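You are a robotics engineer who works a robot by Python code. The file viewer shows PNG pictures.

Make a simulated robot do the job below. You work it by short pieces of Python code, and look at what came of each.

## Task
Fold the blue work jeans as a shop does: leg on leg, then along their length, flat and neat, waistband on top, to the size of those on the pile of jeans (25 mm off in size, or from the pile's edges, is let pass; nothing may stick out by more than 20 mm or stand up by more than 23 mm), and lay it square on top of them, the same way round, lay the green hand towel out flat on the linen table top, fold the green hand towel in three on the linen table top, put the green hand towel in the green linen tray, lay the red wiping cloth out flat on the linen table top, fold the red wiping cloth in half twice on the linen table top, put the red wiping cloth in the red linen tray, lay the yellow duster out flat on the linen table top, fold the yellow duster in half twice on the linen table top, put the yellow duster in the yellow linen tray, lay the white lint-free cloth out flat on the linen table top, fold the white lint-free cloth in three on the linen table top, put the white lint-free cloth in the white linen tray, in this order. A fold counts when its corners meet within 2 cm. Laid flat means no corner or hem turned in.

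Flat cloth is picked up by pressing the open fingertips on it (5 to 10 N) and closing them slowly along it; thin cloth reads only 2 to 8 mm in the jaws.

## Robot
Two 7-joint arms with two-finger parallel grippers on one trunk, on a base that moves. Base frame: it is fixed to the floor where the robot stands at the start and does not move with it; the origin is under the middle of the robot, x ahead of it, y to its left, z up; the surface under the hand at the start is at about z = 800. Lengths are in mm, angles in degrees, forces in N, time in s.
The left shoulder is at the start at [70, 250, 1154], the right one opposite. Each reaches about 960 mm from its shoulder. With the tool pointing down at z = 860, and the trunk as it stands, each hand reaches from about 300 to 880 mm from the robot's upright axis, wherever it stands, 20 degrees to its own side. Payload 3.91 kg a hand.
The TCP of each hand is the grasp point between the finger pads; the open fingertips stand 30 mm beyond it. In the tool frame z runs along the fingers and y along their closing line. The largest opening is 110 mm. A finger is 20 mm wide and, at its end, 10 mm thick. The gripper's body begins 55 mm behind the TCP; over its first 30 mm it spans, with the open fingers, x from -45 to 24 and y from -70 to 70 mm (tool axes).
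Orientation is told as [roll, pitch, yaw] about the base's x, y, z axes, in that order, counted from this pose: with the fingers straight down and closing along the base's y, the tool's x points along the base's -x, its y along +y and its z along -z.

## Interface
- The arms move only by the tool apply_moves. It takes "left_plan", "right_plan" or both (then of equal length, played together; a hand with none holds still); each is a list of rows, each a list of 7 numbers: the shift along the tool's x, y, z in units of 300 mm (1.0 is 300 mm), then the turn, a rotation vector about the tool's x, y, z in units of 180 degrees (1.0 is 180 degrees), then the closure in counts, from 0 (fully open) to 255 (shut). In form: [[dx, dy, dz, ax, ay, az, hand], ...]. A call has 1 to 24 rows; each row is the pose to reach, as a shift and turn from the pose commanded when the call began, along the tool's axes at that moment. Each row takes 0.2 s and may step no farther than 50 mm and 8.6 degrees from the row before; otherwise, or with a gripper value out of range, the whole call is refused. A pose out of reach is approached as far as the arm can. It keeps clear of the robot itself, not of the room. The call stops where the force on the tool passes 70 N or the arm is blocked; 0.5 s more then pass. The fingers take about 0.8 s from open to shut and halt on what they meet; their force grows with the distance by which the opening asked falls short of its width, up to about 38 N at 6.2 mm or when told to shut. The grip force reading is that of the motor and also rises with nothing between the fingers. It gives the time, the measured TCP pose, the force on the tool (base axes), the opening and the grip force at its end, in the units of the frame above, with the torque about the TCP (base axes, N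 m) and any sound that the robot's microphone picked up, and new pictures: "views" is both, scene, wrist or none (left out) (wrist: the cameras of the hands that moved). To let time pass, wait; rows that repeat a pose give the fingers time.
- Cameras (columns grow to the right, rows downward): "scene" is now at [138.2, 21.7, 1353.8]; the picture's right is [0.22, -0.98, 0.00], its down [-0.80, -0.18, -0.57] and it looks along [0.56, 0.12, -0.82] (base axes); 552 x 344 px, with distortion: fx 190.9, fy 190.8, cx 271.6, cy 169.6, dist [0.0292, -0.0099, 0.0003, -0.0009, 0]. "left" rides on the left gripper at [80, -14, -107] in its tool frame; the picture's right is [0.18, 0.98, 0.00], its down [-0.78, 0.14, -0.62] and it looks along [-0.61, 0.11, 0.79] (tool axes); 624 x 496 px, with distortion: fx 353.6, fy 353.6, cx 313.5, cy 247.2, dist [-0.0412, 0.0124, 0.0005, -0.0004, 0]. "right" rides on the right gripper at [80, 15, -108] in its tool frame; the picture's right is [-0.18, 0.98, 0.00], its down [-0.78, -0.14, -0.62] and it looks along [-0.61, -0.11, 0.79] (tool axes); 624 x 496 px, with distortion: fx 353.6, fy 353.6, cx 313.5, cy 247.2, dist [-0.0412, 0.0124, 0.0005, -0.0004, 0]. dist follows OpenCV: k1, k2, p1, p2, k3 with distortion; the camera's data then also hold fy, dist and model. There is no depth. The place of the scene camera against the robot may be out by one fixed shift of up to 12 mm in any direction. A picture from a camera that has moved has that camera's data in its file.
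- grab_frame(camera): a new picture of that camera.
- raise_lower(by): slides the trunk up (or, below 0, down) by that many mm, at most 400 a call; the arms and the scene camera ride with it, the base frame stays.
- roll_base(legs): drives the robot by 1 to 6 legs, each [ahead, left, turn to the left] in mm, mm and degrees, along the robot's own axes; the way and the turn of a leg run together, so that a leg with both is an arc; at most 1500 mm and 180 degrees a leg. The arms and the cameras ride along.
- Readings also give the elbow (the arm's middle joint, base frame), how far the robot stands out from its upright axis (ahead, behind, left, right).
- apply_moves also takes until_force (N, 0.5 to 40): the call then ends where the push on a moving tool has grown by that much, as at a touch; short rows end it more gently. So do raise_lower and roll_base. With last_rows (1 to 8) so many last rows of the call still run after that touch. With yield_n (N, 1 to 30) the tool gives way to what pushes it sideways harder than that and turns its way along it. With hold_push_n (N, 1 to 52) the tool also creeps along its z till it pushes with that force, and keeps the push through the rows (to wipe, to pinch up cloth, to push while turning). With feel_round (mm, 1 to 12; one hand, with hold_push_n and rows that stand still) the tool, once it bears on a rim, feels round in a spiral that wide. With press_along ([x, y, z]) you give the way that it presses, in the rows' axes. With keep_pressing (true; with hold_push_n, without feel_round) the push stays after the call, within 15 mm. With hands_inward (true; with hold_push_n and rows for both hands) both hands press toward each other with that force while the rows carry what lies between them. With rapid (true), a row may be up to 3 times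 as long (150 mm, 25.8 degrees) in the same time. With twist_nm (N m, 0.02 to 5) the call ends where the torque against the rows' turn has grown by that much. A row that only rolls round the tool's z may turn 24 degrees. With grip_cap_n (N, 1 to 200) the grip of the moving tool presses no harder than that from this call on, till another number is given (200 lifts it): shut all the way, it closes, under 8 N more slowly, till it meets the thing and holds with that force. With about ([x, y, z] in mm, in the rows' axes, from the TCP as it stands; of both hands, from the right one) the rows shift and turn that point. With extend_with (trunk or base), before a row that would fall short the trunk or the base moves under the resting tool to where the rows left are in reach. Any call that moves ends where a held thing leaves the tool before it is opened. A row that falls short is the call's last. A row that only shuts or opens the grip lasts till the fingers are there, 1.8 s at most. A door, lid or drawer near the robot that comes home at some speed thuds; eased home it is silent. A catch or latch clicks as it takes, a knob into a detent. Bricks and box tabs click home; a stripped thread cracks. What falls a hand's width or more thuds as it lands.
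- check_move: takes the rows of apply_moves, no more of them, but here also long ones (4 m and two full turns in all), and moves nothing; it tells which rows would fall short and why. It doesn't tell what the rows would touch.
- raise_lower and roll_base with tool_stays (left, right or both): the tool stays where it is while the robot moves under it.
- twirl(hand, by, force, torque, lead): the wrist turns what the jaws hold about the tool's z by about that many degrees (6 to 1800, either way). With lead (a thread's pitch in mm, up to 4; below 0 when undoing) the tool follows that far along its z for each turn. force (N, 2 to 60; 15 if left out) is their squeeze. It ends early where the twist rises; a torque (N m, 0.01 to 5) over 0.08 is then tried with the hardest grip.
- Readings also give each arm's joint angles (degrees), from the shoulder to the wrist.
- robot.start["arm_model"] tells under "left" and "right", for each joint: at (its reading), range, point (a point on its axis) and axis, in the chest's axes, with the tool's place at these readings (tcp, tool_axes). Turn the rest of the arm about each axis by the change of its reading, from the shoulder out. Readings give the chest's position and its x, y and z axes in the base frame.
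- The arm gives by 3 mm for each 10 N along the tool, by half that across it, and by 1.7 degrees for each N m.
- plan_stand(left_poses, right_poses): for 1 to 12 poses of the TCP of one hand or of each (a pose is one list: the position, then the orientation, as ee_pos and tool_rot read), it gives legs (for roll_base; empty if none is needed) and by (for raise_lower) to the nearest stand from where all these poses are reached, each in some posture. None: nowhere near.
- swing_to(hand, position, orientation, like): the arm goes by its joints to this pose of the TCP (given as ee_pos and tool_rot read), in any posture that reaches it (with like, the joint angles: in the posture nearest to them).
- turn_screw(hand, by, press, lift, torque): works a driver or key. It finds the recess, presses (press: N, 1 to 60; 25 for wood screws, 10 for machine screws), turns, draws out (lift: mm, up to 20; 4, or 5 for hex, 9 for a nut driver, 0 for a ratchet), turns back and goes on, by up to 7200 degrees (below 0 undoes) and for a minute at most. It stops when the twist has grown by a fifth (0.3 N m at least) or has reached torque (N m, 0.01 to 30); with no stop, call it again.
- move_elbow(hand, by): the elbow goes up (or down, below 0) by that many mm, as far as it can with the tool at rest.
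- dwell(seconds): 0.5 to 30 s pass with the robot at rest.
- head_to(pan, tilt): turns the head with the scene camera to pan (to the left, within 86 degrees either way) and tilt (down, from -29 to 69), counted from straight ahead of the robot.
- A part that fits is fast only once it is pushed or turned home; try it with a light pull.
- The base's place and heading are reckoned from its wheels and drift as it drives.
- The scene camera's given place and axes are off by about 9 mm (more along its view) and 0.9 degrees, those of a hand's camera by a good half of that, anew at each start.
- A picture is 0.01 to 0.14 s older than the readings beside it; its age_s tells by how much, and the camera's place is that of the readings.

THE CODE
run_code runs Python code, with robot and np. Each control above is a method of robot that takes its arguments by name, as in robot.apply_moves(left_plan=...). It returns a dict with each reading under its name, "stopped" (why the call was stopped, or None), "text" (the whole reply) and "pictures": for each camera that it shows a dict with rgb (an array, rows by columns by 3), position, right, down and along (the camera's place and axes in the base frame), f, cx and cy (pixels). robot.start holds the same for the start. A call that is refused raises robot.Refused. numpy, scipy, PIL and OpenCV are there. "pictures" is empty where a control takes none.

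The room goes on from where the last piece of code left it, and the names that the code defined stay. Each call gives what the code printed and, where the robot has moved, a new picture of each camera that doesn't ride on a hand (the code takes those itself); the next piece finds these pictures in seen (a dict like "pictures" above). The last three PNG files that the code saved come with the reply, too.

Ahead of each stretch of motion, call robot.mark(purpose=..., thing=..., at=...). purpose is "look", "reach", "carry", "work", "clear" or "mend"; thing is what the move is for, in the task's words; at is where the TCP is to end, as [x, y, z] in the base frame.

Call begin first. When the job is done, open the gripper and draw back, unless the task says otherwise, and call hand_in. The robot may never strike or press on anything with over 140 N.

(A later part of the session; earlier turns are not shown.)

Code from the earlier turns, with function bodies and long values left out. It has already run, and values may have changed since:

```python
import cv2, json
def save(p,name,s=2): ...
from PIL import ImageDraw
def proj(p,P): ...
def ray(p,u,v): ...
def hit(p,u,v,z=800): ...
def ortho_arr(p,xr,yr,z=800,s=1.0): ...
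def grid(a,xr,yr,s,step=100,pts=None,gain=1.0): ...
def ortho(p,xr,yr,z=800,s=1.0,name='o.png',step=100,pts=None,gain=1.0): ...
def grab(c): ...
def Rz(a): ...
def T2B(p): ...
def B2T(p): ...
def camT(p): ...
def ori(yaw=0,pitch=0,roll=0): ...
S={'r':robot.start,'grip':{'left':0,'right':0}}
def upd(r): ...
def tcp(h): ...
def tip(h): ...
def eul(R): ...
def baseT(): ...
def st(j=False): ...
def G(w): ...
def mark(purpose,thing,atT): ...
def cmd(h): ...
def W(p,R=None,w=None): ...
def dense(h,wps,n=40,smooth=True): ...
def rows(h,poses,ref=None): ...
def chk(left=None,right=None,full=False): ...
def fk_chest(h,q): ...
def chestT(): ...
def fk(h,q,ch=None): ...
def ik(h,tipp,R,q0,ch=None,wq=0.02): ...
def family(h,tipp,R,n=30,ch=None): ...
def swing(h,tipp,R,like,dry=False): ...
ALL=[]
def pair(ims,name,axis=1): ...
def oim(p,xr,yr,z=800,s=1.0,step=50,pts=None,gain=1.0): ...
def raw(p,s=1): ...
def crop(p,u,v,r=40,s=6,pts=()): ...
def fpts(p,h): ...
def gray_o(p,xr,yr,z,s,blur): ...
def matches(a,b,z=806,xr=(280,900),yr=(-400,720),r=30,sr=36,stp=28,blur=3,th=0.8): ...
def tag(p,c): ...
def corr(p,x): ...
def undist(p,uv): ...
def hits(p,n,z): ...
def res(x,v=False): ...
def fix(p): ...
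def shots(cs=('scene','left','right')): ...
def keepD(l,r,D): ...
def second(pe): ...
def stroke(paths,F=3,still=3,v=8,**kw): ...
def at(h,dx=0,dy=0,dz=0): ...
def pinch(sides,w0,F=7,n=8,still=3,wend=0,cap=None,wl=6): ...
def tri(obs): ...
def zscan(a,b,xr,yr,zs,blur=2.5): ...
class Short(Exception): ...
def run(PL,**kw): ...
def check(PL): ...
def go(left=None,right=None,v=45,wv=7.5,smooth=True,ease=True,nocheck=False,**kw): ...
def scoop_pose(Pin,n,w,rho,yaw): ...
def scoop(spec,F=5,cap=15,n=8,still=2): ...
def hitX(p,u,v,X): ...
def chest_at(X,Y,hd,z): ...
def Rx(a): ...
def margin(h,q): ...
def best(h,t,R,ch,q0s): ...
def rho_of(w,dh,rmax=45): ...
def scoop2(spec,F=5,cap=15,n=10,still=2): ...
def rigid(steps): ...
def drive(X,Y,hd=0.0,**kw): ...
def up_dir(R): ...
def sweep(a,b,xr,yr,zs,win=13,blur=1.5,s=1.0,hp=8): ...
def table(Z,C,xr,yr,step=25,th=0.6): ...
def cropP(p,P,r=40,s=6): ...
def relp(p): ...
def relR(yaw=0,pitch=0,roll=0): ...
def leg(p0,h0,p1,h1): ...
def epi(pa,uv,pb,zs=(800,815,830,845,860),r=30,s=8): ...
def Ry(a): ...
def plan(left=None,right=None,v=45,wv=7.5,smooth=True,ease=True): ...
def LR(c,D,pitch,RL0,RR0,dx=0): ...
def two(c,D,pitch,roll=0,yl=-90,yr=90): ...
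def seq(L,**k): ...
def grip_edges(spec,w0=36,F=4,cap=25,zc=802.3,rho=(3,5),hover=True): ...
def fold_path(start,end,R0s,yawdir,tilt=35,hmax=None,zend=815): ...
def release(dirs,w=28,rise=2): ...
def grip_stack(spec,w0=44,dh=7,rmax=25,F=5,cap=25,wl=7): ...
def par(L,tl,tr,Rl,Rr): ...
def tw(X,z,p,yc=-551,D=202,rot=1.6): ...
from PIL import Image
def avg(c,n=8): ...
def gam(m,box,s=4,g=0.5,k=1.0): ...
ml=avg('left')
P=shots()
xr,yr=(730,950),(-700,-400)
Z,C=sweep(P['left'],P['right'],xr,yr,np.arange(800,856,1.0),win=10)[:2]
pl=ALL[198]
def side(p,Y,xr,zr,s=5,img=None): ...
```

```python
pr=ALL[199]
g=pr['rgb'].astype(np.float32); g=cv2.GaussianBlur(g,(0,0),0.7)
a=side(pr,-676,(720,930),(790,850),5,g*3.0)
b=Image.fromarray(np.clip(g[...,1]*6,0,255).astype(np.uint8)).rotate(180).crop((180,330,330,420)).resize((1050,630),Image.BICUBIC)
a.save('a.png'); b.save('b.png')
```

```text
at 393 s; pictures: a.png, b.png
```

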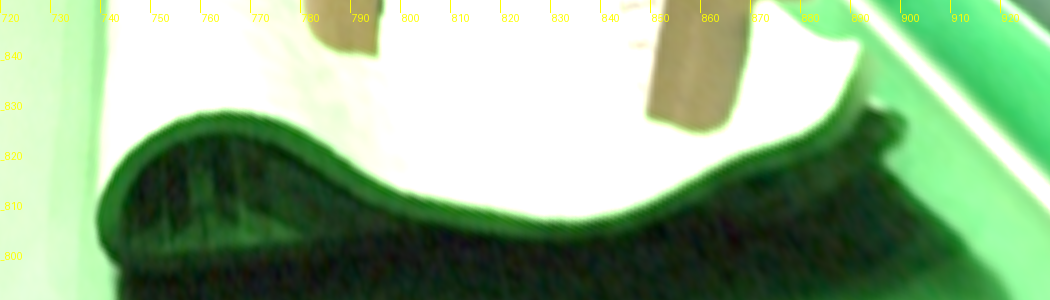

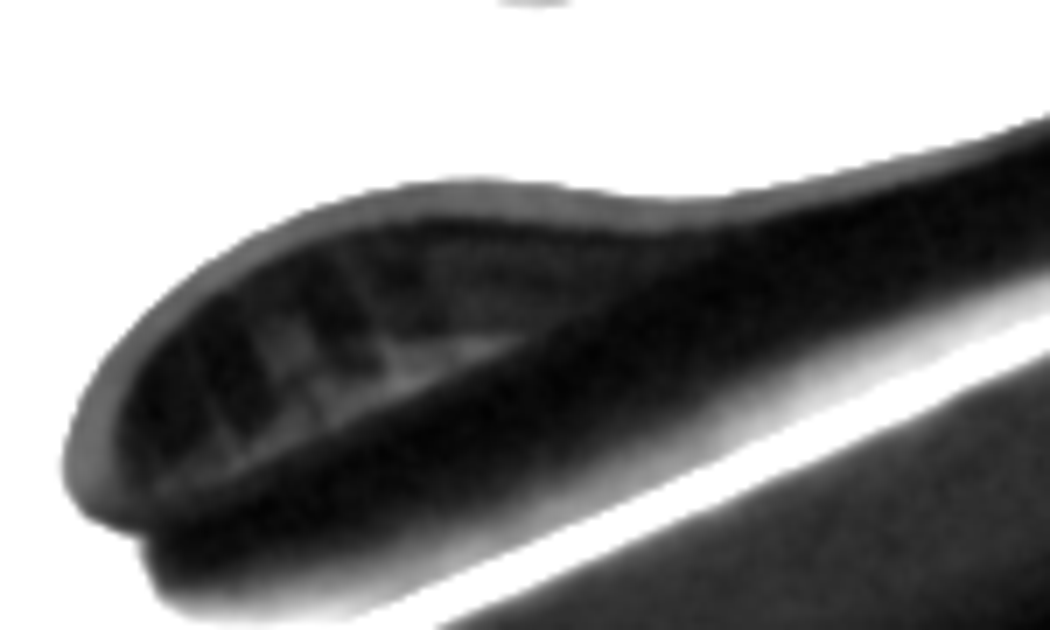

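```python
Rl=Rz(-80)@ori(0,-24,0); Rr=Rz(80)@ori(0,-24,0)
mark('look','green hand towel',[800,-380,912])
go([W([800,-378,885],Rl,100)],[W([805,-722,885],Rr,100)],v=35); st(True)
P=shots()
mr=avg('right',16); ml=avg('left',8)
gam(mr,(100,220,520,440),3,0.45,1.5).save('a.png'); gam(ml,(100,220,520,440),3,0.6,1.3).save('b.png')
```

```text
L tip [ 798.5 -377.1  884.3] ypr [-79.8 -24.   -0. ] F [-0.   0.3  0.7] w 99.8 gf 0.1 [ 77  32 -83  71  96 -68 -45]
R tip [ 804.3 -722.9  886.8] ypr [ 80.3 -23.8   0.1] F [-0.2  0.4  0.2] w 99.7 gf 0.0 [ 81  38 -90  70 104 -66 -52]
["left joints allow a turn about the tool's z of: [120.0, -220.0]", "right joints allow a turn about the tool's z of: [230.0, -120.0]"]
at 397 s; pictures: scene, a.png, b.png
```

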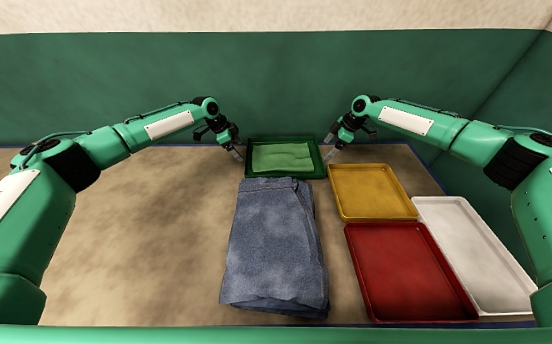

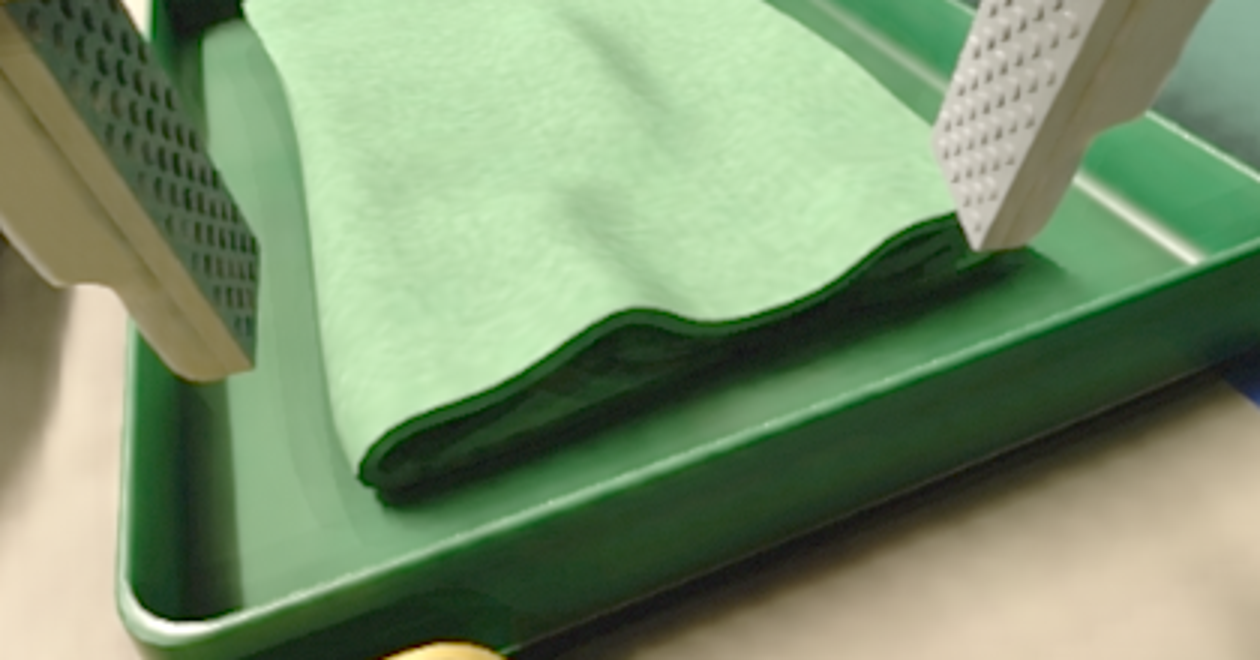

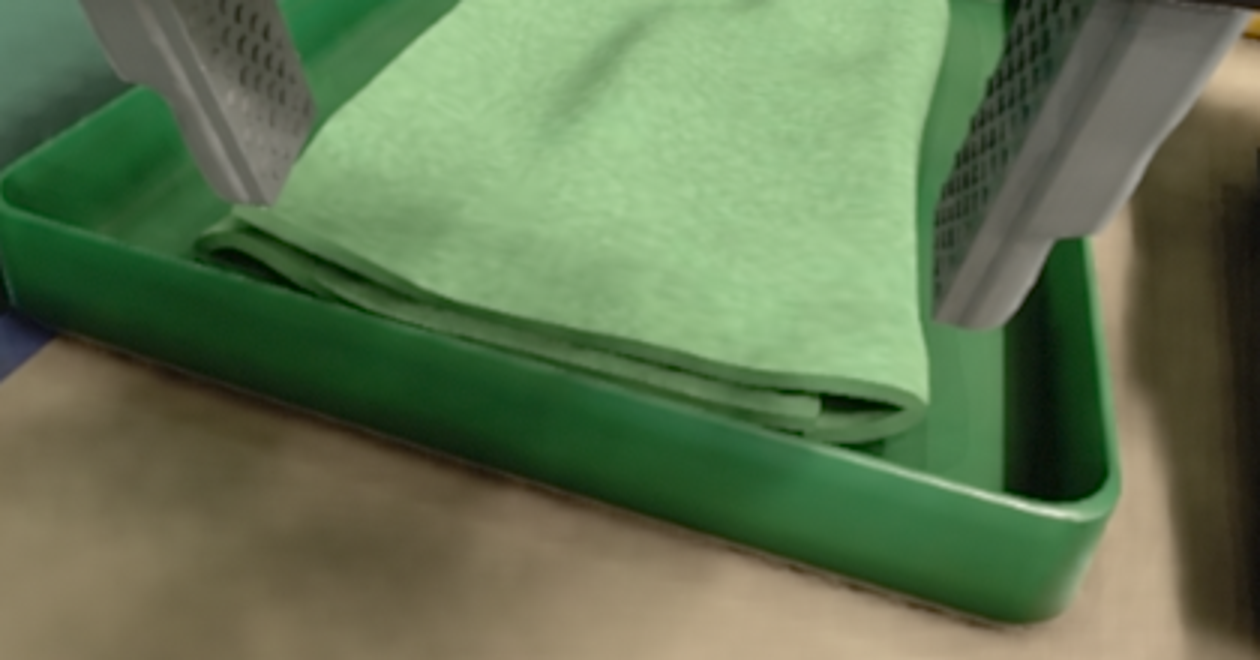

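```python
side(P['left'],-421,(720,940),(795,850),5,ml).save('a.png')
side(P['right'],-672,(730,950),(795,850),5,mr*4).save('b.png')
Image.fromarray(np.clip((mr[...,1]-4)*9,0,255).astype(np.uint8)).rotate(180).crop((205,300,365,400)).resize((1120,700),Image.BICUBIC).save('c.png')
```

```text
at 397 s; pictures: a.png, b.png, c.png
```

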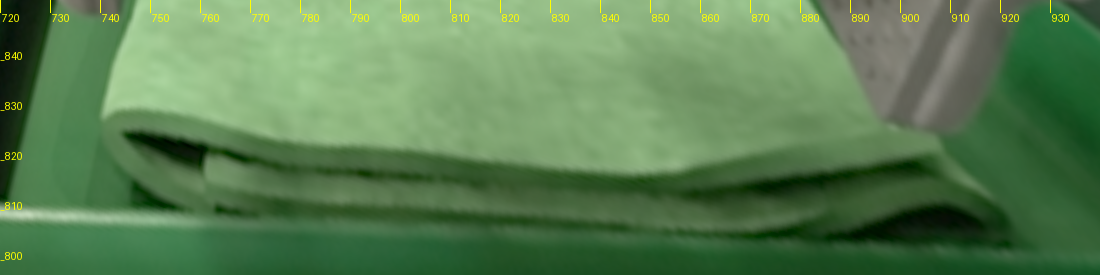

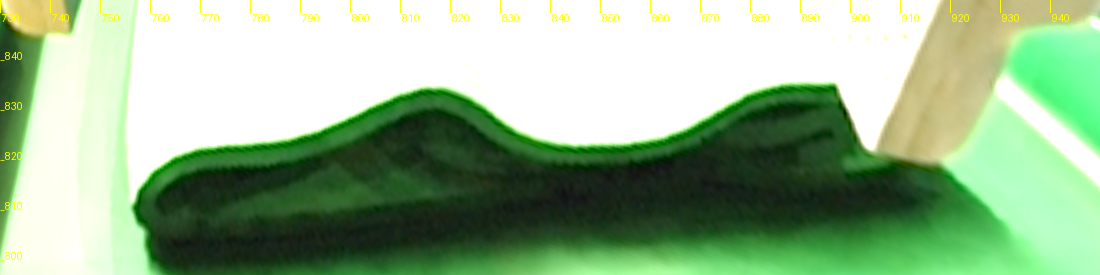

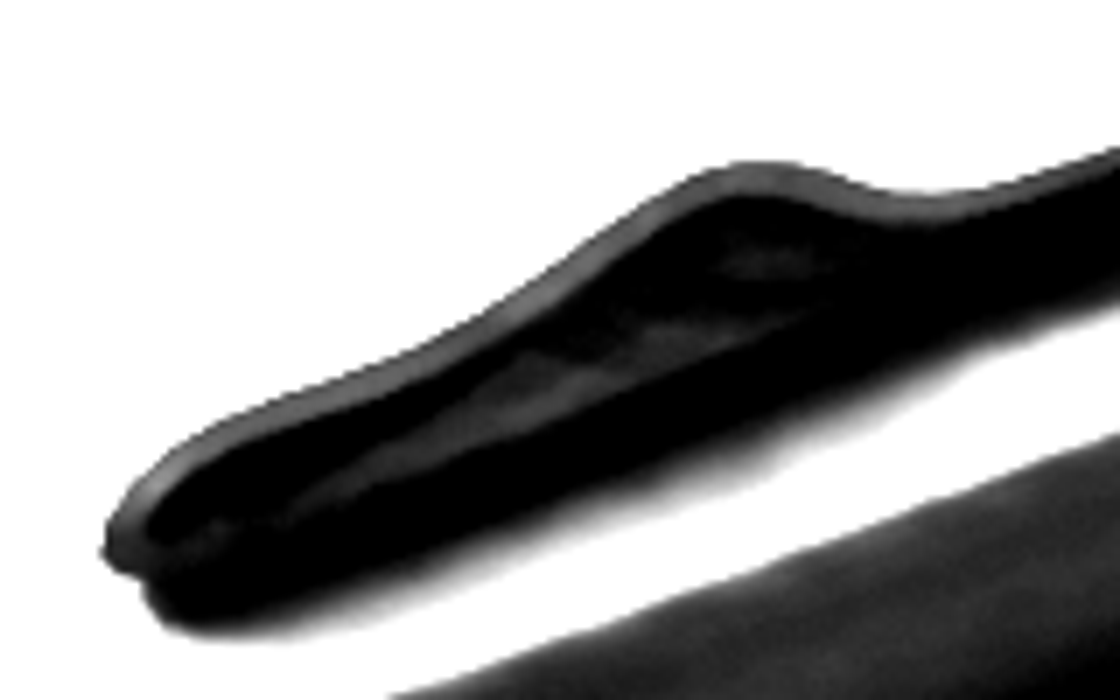

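```python
mr=avg('right',60)
g=mr[...,1]
im=Image.fromarray(np.clip((np.log(g+1)-np.log(4))/(np.log(22)-np.log(4))*255,0,255).astype(np.uint8)).rotate(180)
im.crop((210,305,350,395)).resize((1260,810),Image.BICUBIC).save('c.png')
im.crop((330,270,460,340)).resize((1170,630),Image.BICUBIC).save('d.png')
print(g[::-1,::-1][360:385:2,220:260:2].round(1))
```

```text
[[125.4 130.2 135.  137.6 136.9 134.  110.6  52.2  14.3  14.5  14.8  14.7
   14.2  12.1   5.7   2.3   1.7   1.4   2.3   2.6]
 [125.7 132.4 137.4 139.6 127.7  68.4  17.7  14.6  15.3  14.8  11.6   7.3
    3.6   2.2   1.8   1.4   1.8   2.4   2.9   2.9]
 [126.3 131.8 136.9 124.4  38.2  16.6  16.4  15.8  13.    4.5   2.4   2.2
    1.9   2.    1.8   2.3   2.5   2.9   3.5   6.8]
 [123.8 129.2 113.7  32.   17.8  18.2  13.2   6.6   3.4   2.1   2.    2.
    2.1   2.4   2.6   2.5   3.2   5.1   7.2   8.2]
 [120.3  99.4  24.4  19.3  20.   13.4   3.8   2.6   2.2   2.    2.7   2.6
    2.8   2.6   2.9   4.7   6.8   7.5   7.9   7.7]
 [111.1  37.   16.8  18.6  12.2   2.7   1.9   1.9   1.8   2.5   2.5   2.6
    3.    3.6   5.6   6.7   6.8   6.8   5.4   3.8]
 [ 68.7  15.   14.9  12.4   3.    2.6   2.8   2.5   2.9   2.9   3.    3.5
    3.9   5.2   6.1   5.2   4.7   4.6   3.6   2.6]
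 [ 18.   12.6  11.4   4.4   2.9   2.8   2.9   4.3   5.6   4.5   4.5   4.6
    5.    5.3   4.2   3.8   3.4   3.3   2.8   1.9]
 [  9.2   8.9   8.4   4.1   3.1   3.6   4.8   5.8   6.1   4.6   3.    3.1
    3.5   3.2   2.8   2.3   1.7   1.3   1.5   1.7]
 [  8.    8.5   7.7   6.8   5.4   5.8   6.    5.4   4.8   3.6   2.7   2.3
    2.4   1.6   1.5   1.8   1.9   1.8   1.6   2. ]
 [ 18.1   7.8   7.2   6.4   5.4   4.8   4.6   4.    3.1   2.3   1.4   1.3
    1.6   1.8   1.8   1.9   2.1   2.2   3.    3.8]
 [ 55.   29.   15.1   6.    4.4   3.7   2.8   1.6   1.4   1.    1.6   1.8
    1.8   1.8   2.1   2.9   3.4   4.9   6.6   8.3]
 [ 64.3  62.7  40.7   9.3   4.3   3.    2.2   1.8   1.9   1.8   2.    2.4
    2.8   3.1   4.7   6.2   7.6   9.6  12.1  14.6]]
at 397 s; pictures: c.png, d.png
```

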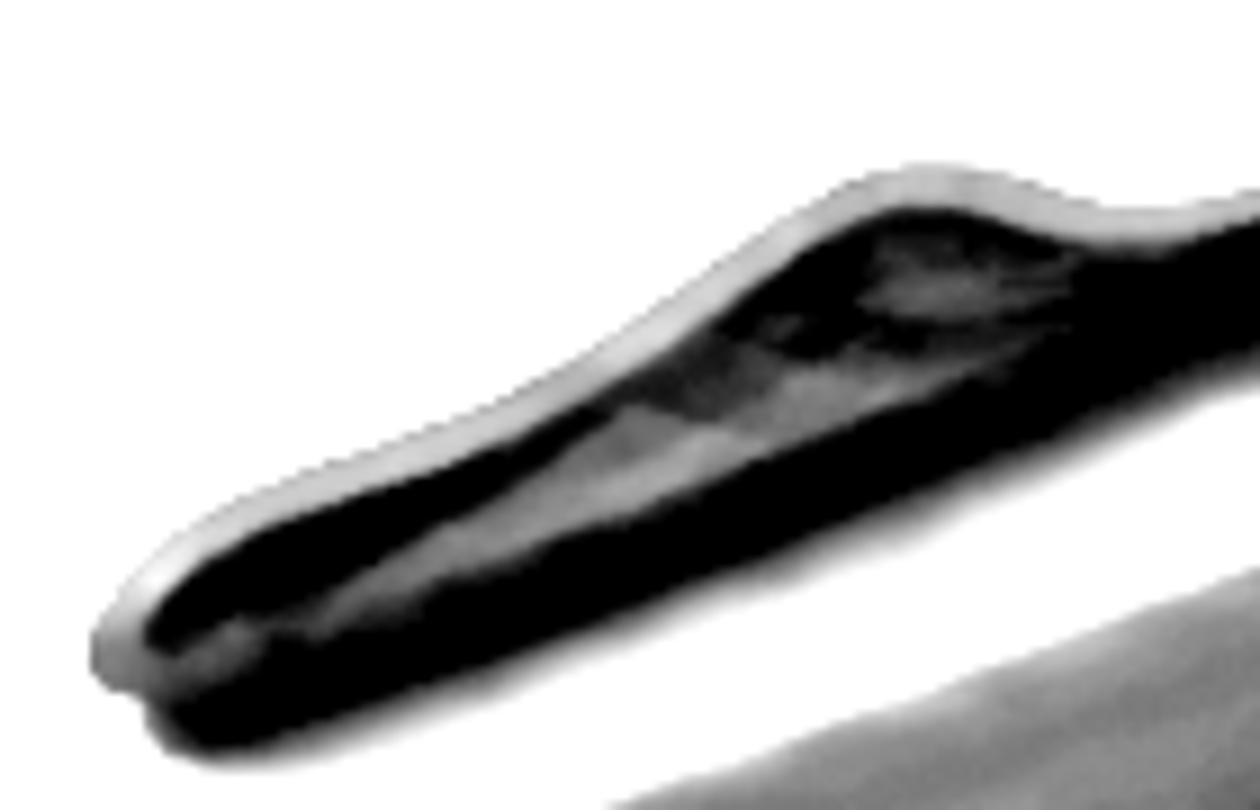

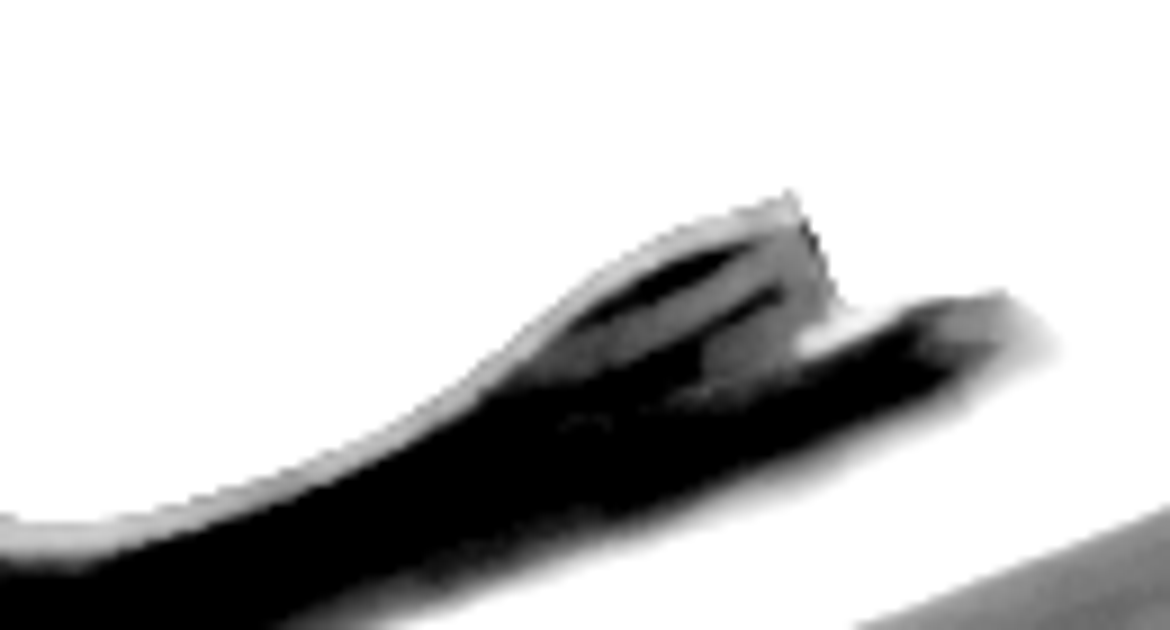

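```python
Rp=ori(0,7,0)
def probe(h,X,Y,R,F=4,z0=826):
    go(**{h:[W([X,Y,z0+12],R,0),W([X,Y,z0],R,0)]},v=25)
    p,Rr=cmd(h); r=run({h:[(p,Rr,S['grip'][h])]*1+[(p-[0,0,1.5*k],Rr,S['grip'][h]) for k in range(1,13)]},until_force=2.5)
    r=upd(robot.dwell(seconds=0.5)); 
    print(h,np.round(tip(h),1),np.round(r[h+'_force'] if h+'_force' in r else 0,2)); st()
print([k for k in S['r'].keys()])
chk(None,[W([790,-680,870],ori(30,0,0),0),W([765,-654,838],Rp,0),W([765,-654,812],Rp,0),W([800,-570,812],Rp,0)])
```

```text
['stopped', 'text', 'clock', 'left_ee_pos', 'left_tool_rot', 'left_force', 'left_torque', 'left_gripper_width', 'left_grip_force', 'left_joint angles', 'left_elbow', 'right_ee_pos', 'right_tool_rot', 'right_force', 'right_torque', 'right_gripper_width', 'right_grip_force', 'right_joint angles', 'right_elbow', "left joints allow a turn about the tool's z of", "right joints allow a turn about the tool's z of", 'trunk travel left (down, up)', 'robot x, y, heading', 'stands out', 'chest position', 'chest axes', 'head pan, tilt', 'pictures']
16 rows; every row is in reach
at 397 s; pictures: scene
```

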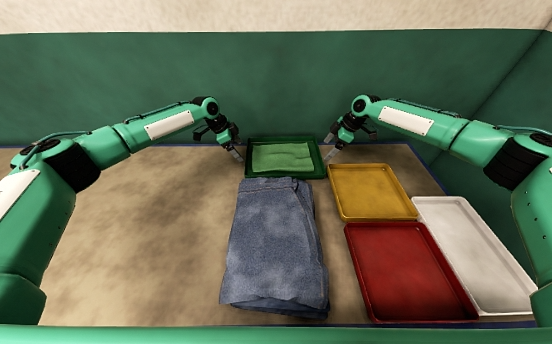

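```python
def press(h,F=5,n=7):
    p,Rr=cmd(h); r=run({h:[(p,Rr,S['grip'][h])]*n},hold_push_n=F)
    print(h,'tip',np.round(tip(h),2),'F',np.round(r[h+'_force'],2)); st()
mark('look','green hand towel',[767,-652,845])
go([W([740,-340,930],ori(-50,-15,0),60),W([680,-310,960],ori(-20,-10,0),40),W([640,-300,980],ori(0,-10,0),30)],[W([785,-680,872],ori(30,0,0),0),W([767,-652,838],Rp,0),W([767,-652,818],Rp,0)],v=30)
press('right')
P=shots(('right',))
go(None,[W(at('right',0,0,16),Rp,0),W([785,-600,838],Rp,0),W([792,-585,818],Rp,0)],v=25)
press('right')
pair([raw(P['right'],1).rotate(180),raw(shots(('right',))['right'],1).rotate(180)],'h.png')
```

```text
right tip [ 767.93 -652.14  814.62] F [-1.   1.3  3.8]
L tip [ 641.9 -299.9  980.6] ypr [ 0.1 -9.8 -0.2] F [-1.3 -0.6 -0.8] w 30.2 gf 0.1 
R tip [ 767.9 -652.1  814.6] ypr [-0.1  6.9  0.1] F [-0.7  1.5  3.8] w 0.0 gf 27.4 
["right joints allow a turn about the tool's z of: [130.0, -210.0]"]
right tip [ 788.75 -584.23  814.93] F [-0.8 -0.4  3.5]
L tip [ 641.1 -299.5  979.4] ypr [ 0.1 -9.8 -0.2] F [ 0.1 -0.4  0.2] w 30.2 gf 0.0 
R tip [ 788.8 -584.2  814.9] ypr [-0.1  7.1  0.2] F [-0.9 -0.2  3.5] w 0.0 gf 27.1 
["right joints allow a turn about the tool's z of: [130.0, -210.0]"]
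at 406 s; pictures: scene, h.png
```

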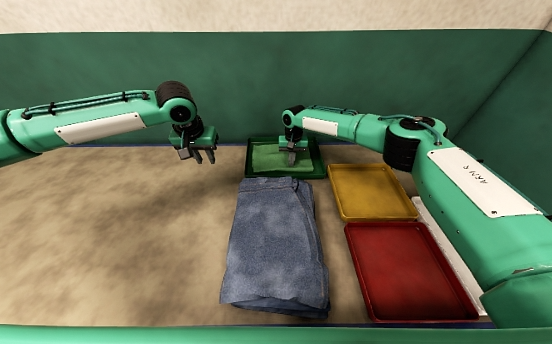

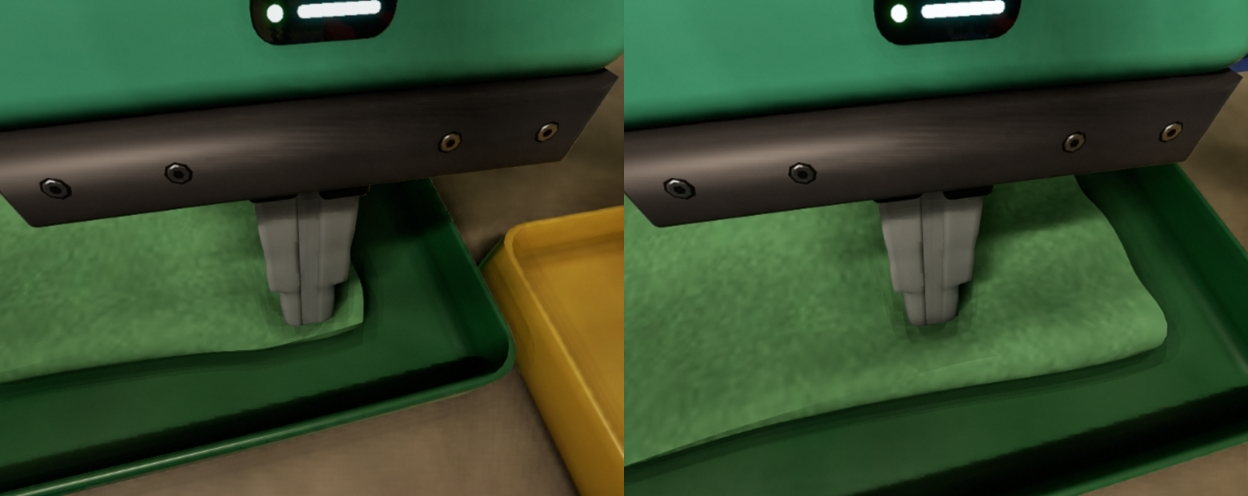

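```python
b=baseT()[0]
mark('clear','green hand towel',[b[0]+410,b[1]-125,1000])
go([W([600,-340,985],ori(0,-5,-3),40),W([b[0]+410,b[1]+125,975],ori(0,15,-12),70)],[W(at('right',0,0,45),Rp,0),W([740,-610,950],ori(0,5,5),30),W([b[0]+410,b[1]-125,975],ori(0,15,12),70)],v=45); st(True)
P0=shots(('scene',))
oim(P0['scene'],(250,1000),(-800,-300),818,1.3,gain=1.4).save('o.png')
mark('reach','red wiping cloth',[420,926,1005])
drive(5,935,0); print(baseT()); st(True)
P=shots()
pair([raw(P['left'],1).rotate(180),raw(P['right'],1).rotate(180)],'h.png')
pair([oim(P[c],(260,600),(780,1100),815,1.9,gain=1.5) for c in ('left','right')],'o2.png')
```

```text
L tip [ 479.7 -401.1  975.5] ypr [ -0.2  14.7 -11.7] F [-0.2  1.1 -0.1] w 70.1 gf 0.1 [ 85  45 -86 123 104 -84  78]
R tip [ 480.3 -651.   974. ] ypr [-0.2 15.1 11.6] F [-0.1  0.   0.1] w 69.3 gf 0.0 [ 94  48 -97 124 108 -77  76]
["left joints allow a turn about the tool's z of: [250.0, -100.0]", "right joints allow a turn about the tool's z of: [100.0, -250.0]"]
(array([ -8.47175277, 924.40032421]), 1.1999999999999993, array([  -6.67195184,  921.60555828, 1195.6       ]), np.float64(1.339262191487513))
L tip [ 397.4 1048.4  974.9] ypr [  0.7  14.8 -11.7] F [-0.4 -0.2 -0.1] w 70.1 gf 0.0 [ 85  45 -86 123 104 -84  78]
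R tip [402.8 798.2 973.5] ypr [ 0.8 15.  11.6] F [ 0.6 -0.1 -0.2] w 69.3 gf 0.1 [ 94  48 -97 124 108 -77  76]
at 417 s; pictures: scene, o.png, h.png, o2.png
```

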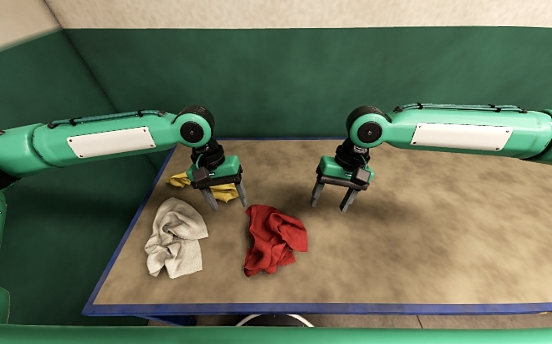

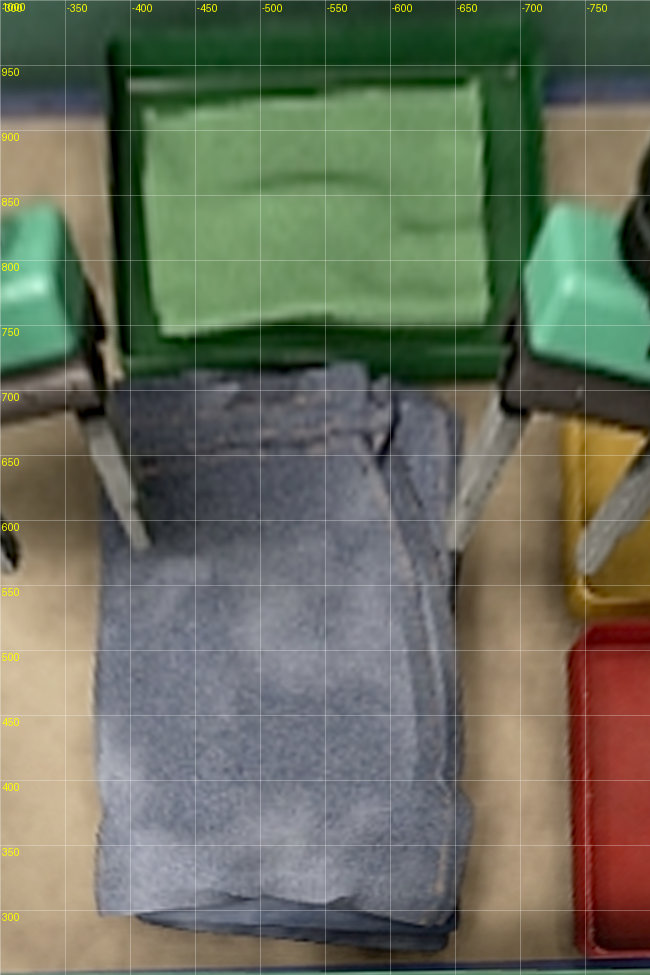

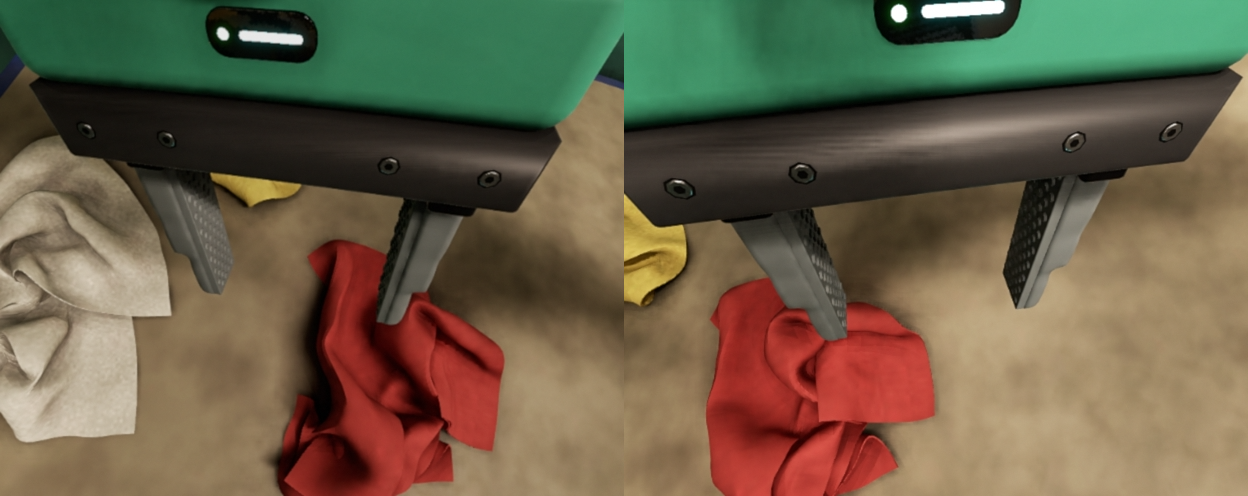

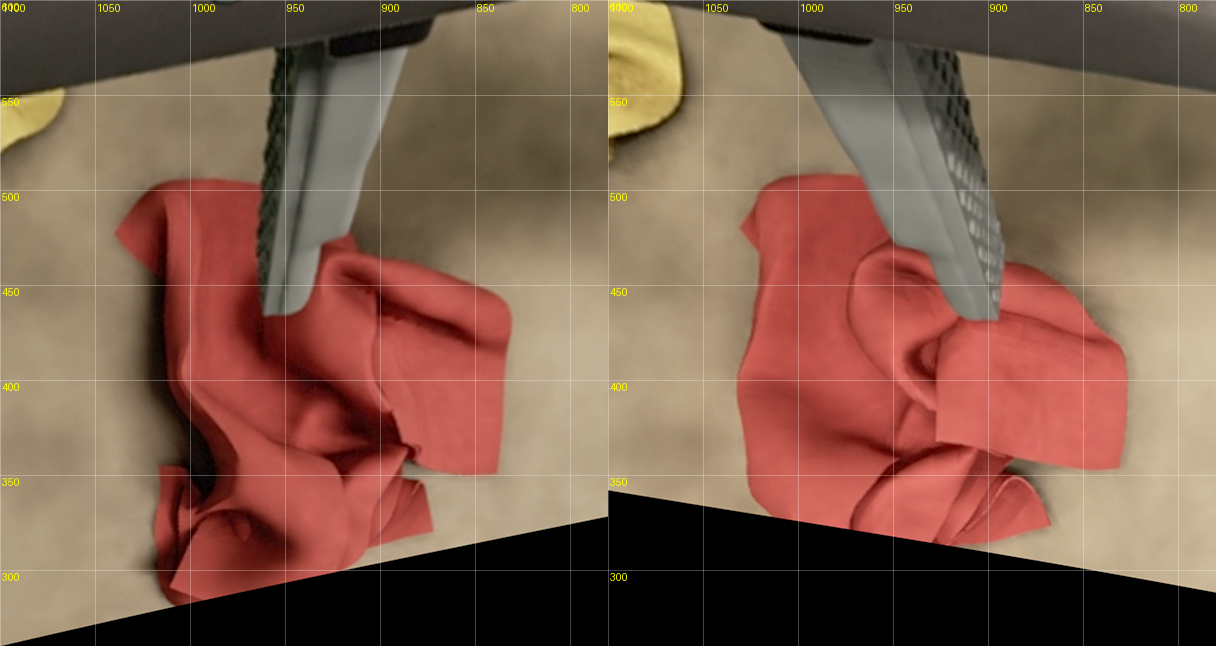

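```python
ml=avg('left',6); mr=avg('right',6)
def red(m,box,s=4,ch=0,lo=0,hi=210,g=0.8):
    a=np.clip((m[...,ch]-lo)/(hi-lo),0,1)**g*255
    rgb=np.stack([a,np.clip(m[...,1]*1.6,0,255)*0.5+a*0.35,np.clip(m[...,2]*1.6,0,255)*0.5+a*0.35],-1)
    im=Image.fromarray(np.clip(rgb,0,255).astype(np.uint8)).rotate(180).crop(box); return im.resize((im.width*s,im.height*s),Image.BICUBIC)
red(ml,(260,225,520,496)).save('a.png'); red(mr,(65,265,330,496)).save('b.png')
ms=avg('scene',8)
im=Image.fromarray(np.clip(ms*1.3,0,255).astype(np.uint8)).crop((230,195,320,285)).resize((900,900),Image.BICUBIC); im.save('c.png')
```

```text
at 417 s; pictures: a.png, b.png, c.png
```

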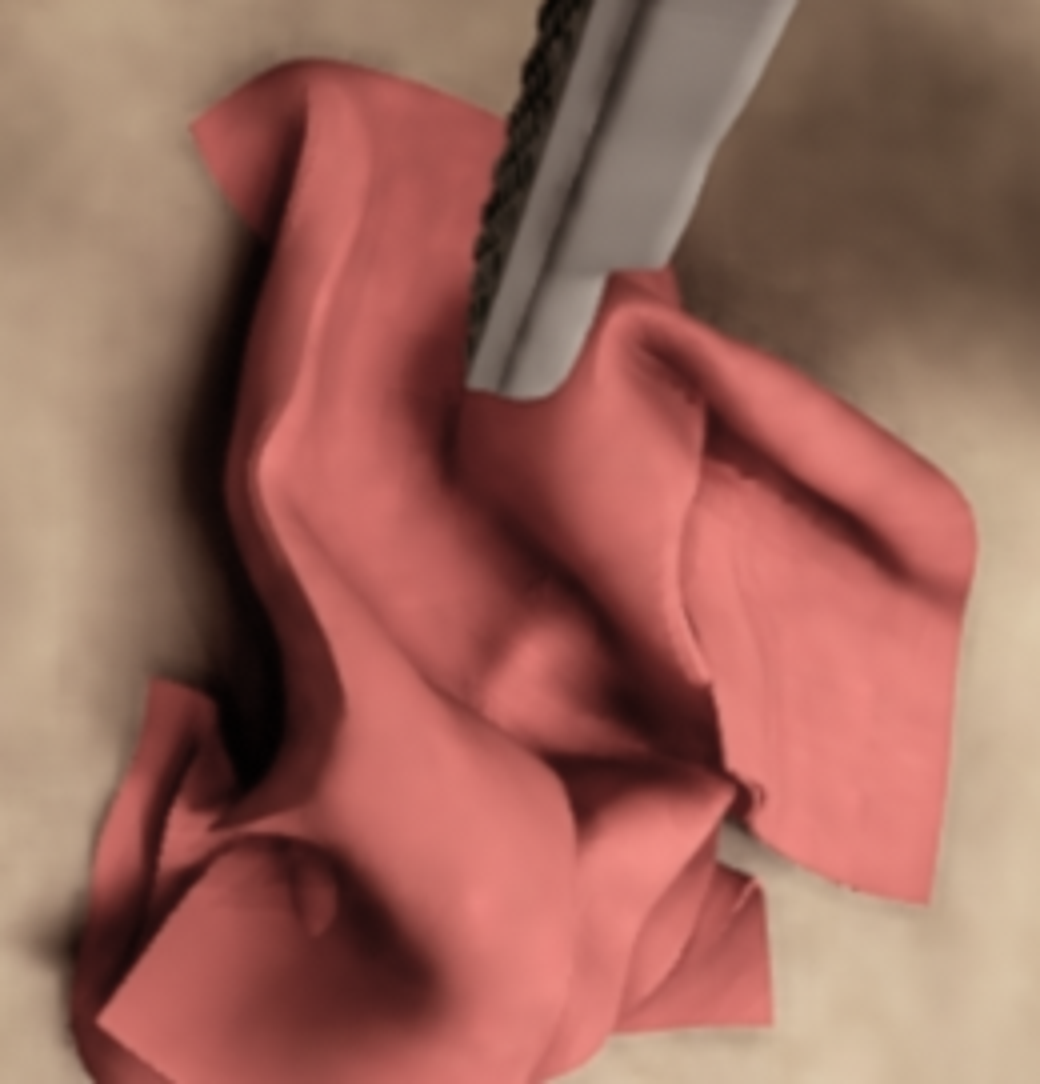

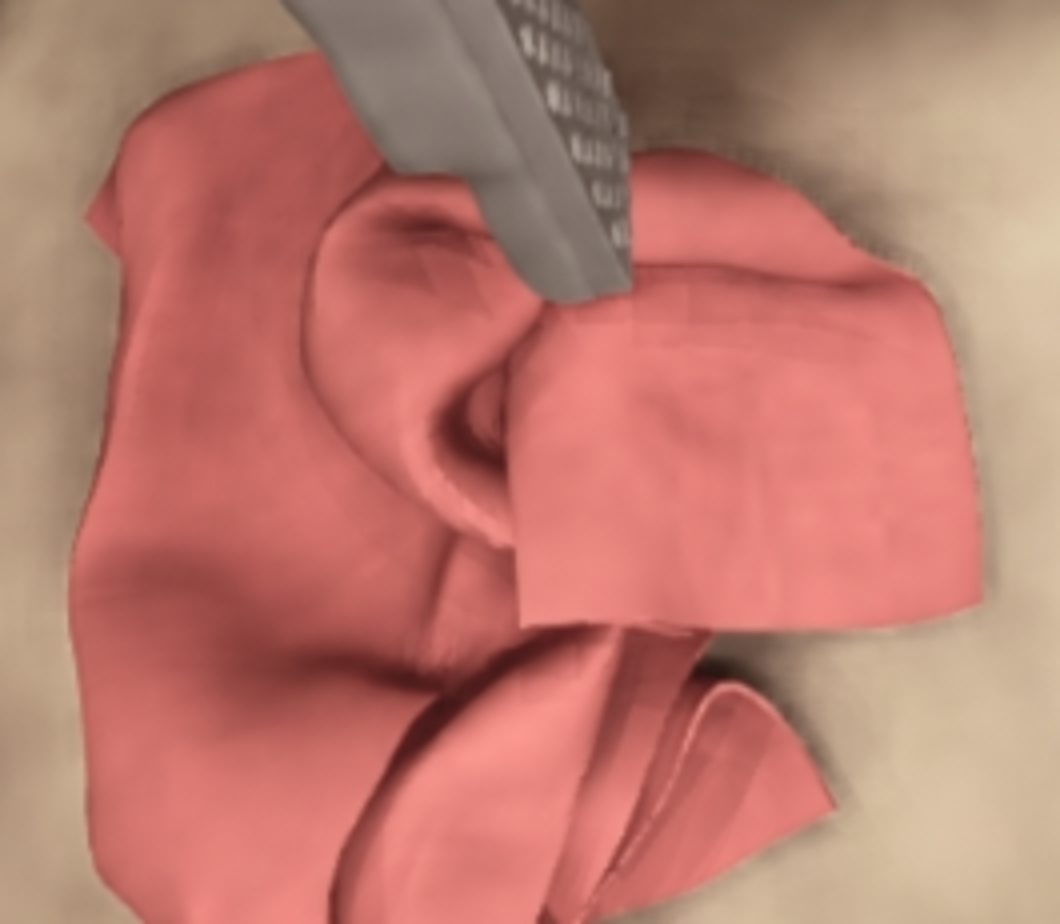

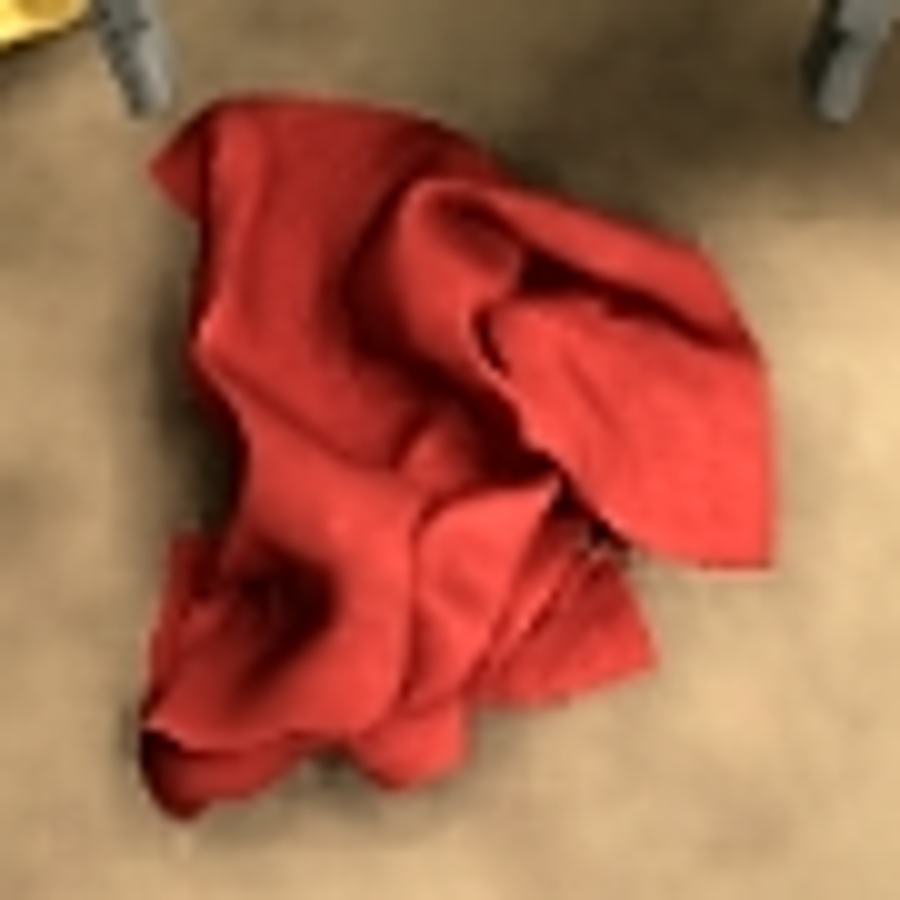

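```python
def un(box,s,x,y): return (624-1-(box[0]+(x+.5)/s-.5),496-1-(box[1]+(y+.5)/s-.5))
bl,br=(260,225),(65,265)
def sc(x,y): return (230+(x+.5)/10-.5,195+(y+.5)/10-.5)
def T3(obs):
    X=tri(obs); return np.round(X,1),[np.round(np.array(proj(p,X)).ravel()-[u,v],1) for p,u,v in obs]
print('A',T3([(P['left'],*un(bl,4,191,128)),(P['right'],*un(br,4,85,216))]))
print('B',T3([(P['left'],*un(bl,4,930,904)),(P['right'],*un(br,4,983,602))]))
print('C',T3([(P['left'],*un(bl,4,773,1025)),(P['right'],*un(br,4,836,808))]))
print("B'",T3([(P['left'],*un(bl,4,765,797)),(P['right'],*un(br,4,521,625))]))
print("D",T3([(P['left'],*un(bl,4,97,1022)),(P['scene'],*sc(147,722))]))
for z in (820,835,850,865):
    X=hit(P['right'],*un(br,4,521,625),z); u,v=np.array(proj(P['left'],X)).ravel(); us,vs=np.array(proj(P['scene'],X)).ravel()
    print(z,np.round(X),((623-u-bl[0])*4).round(),((495-v-bl[1])*4).round(),'scene',((us-230)*10).round(),((vs-195)*10).round())
xr,yr=(280,520),(820,1050)
Z,C=sweep(P['left'],P['right'],xr,yr,np.arange(798,880,1.5),win=8)[:2]
table(Z,C,xr,yr,15,0.6)
```

```text
A (array([ 482.6, 1038.6,  804.1]), [array([-0.4,  1.6]), array([-0.5, -1.6])])
B (array([352. , 832.1, 806.2]), [array([0.1, 1.4]), array([-0.4, -1.4])])
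C (array([321.1, 868.5, 808.9]), [array([0.1, 1.9]), array([-0.4, -1.9])])
B' (array([364.8, 904.5, 862. ]), [array([-0.3,  4.4]), array([-0.6, -4.7])])
D (array([ 293.6, 1013.4,  831.5]), [array([ 1.2, -0.4]), array([ 0.3, -0.2])])
820 [368. 925. 820.] 578.0 721.0 scene 470.0 471.0
835 [368. 918. 835.] 639.0 734.0 scene 495.0 451.0
850 [368. 910. 850.] 707.0 748.0 scene 520.0 431.0
865 [368. 903. 865.] 781.0 763.0 scene 547.0 410.0
    1038 1023 1008  993  978  963  948  933  918  903  888  873  858  843  828
508  810  813  816    .    .    .    .    .    .    .    .  802  804  802  805
493  808    .    .    .    .    .    .    .    .    .    .  802  804  802  804
478    .    .  822    .    .    .    .    .    .    .    .    .  808  804  805
463  816  819  819  873  873    .    .    .    .    .    .    .  817  817  814
448  817  862  820    .    .    .    .    .  840    .    .  822  820  822  820
433  822  822    .  867  868  825    .    .    .    .  822  819  819  822  817
418  825    .    .  868  819  822    .    .    .    .  823  817  816  810  810
403  825    .    .    .  817    .  879    .    .    .    .    .  808  807  805
388  826  828  801  801    .    .  879  879    .    .    .    .    .  804  804
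373    .    .  805    .    .    .    .  879    .    .    .    .    .  804  802
358    .    .    .    .    .    .    .    .  843    .    .  859    .  804  804
343    .    .    .    .  859  852    .    .  844    .  874    .  807  798    .
328    .    .    .    .  856    .    .    .    .    .  834  805    .    .    .
313    .    .    .    .    .    .    .    .    .    .  798    .    .    .    .
298    .    .    .    .    .    .    .    .    .    .  879  879    .    .    .
283    .    .    .    .    .    .    .    .    .  873  834  858  873    .    .
at 417 s; pictures: none, as the robot has not moved
```

```python
tA,RA=scoop_pose([484,1021,802],[0.1,1],34,6,6)
mark('reach','red wiping cloth',[484,1038,832])
Ll=[W([450,1045,920],ori(3,5,-8),34),W(tA+[0,0,55],RA,34)]
Lr=[W([385,870,930],ori(0,5,5),32),W([372,902,882],ori(0,0,0),32)]
go(Ll,Lr,v=35); st(True)
P=shots()
ml=avg('left',4); mr=avg('right',4)
red(ml,(130,180,430,440)).save('a.png'); red(mr,(150,200,470,460)).save('b.png')
pair([raw(P['left'],1).rotate(180),raw(P['right'],1).rotate(180)],'h.png')
```

```text
L tip [ 486.  1037.9  855.8] ypr [ 6.1  0.9 -5.9] F [-0.6 -0.4 -0.1] w 34.2 gf 0.0 [ 78  38 -95 113  79 -77  81]
R tip [370.9 900.1 883. ] ypr [-0.2 -0.1  0.1] F [ 0.4 -0.7 -0.3] w 31.7 gf 0.0 [  92   22 -108  126   81  -75  106]
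["left joints allow a turn about the tool's z of: [250.0, -90.0]", "right joints allow a turn about the tool's z of: [70.0, -280.0]"]
at 419 s; pictures: scene, a.png, b.png, h.png
```

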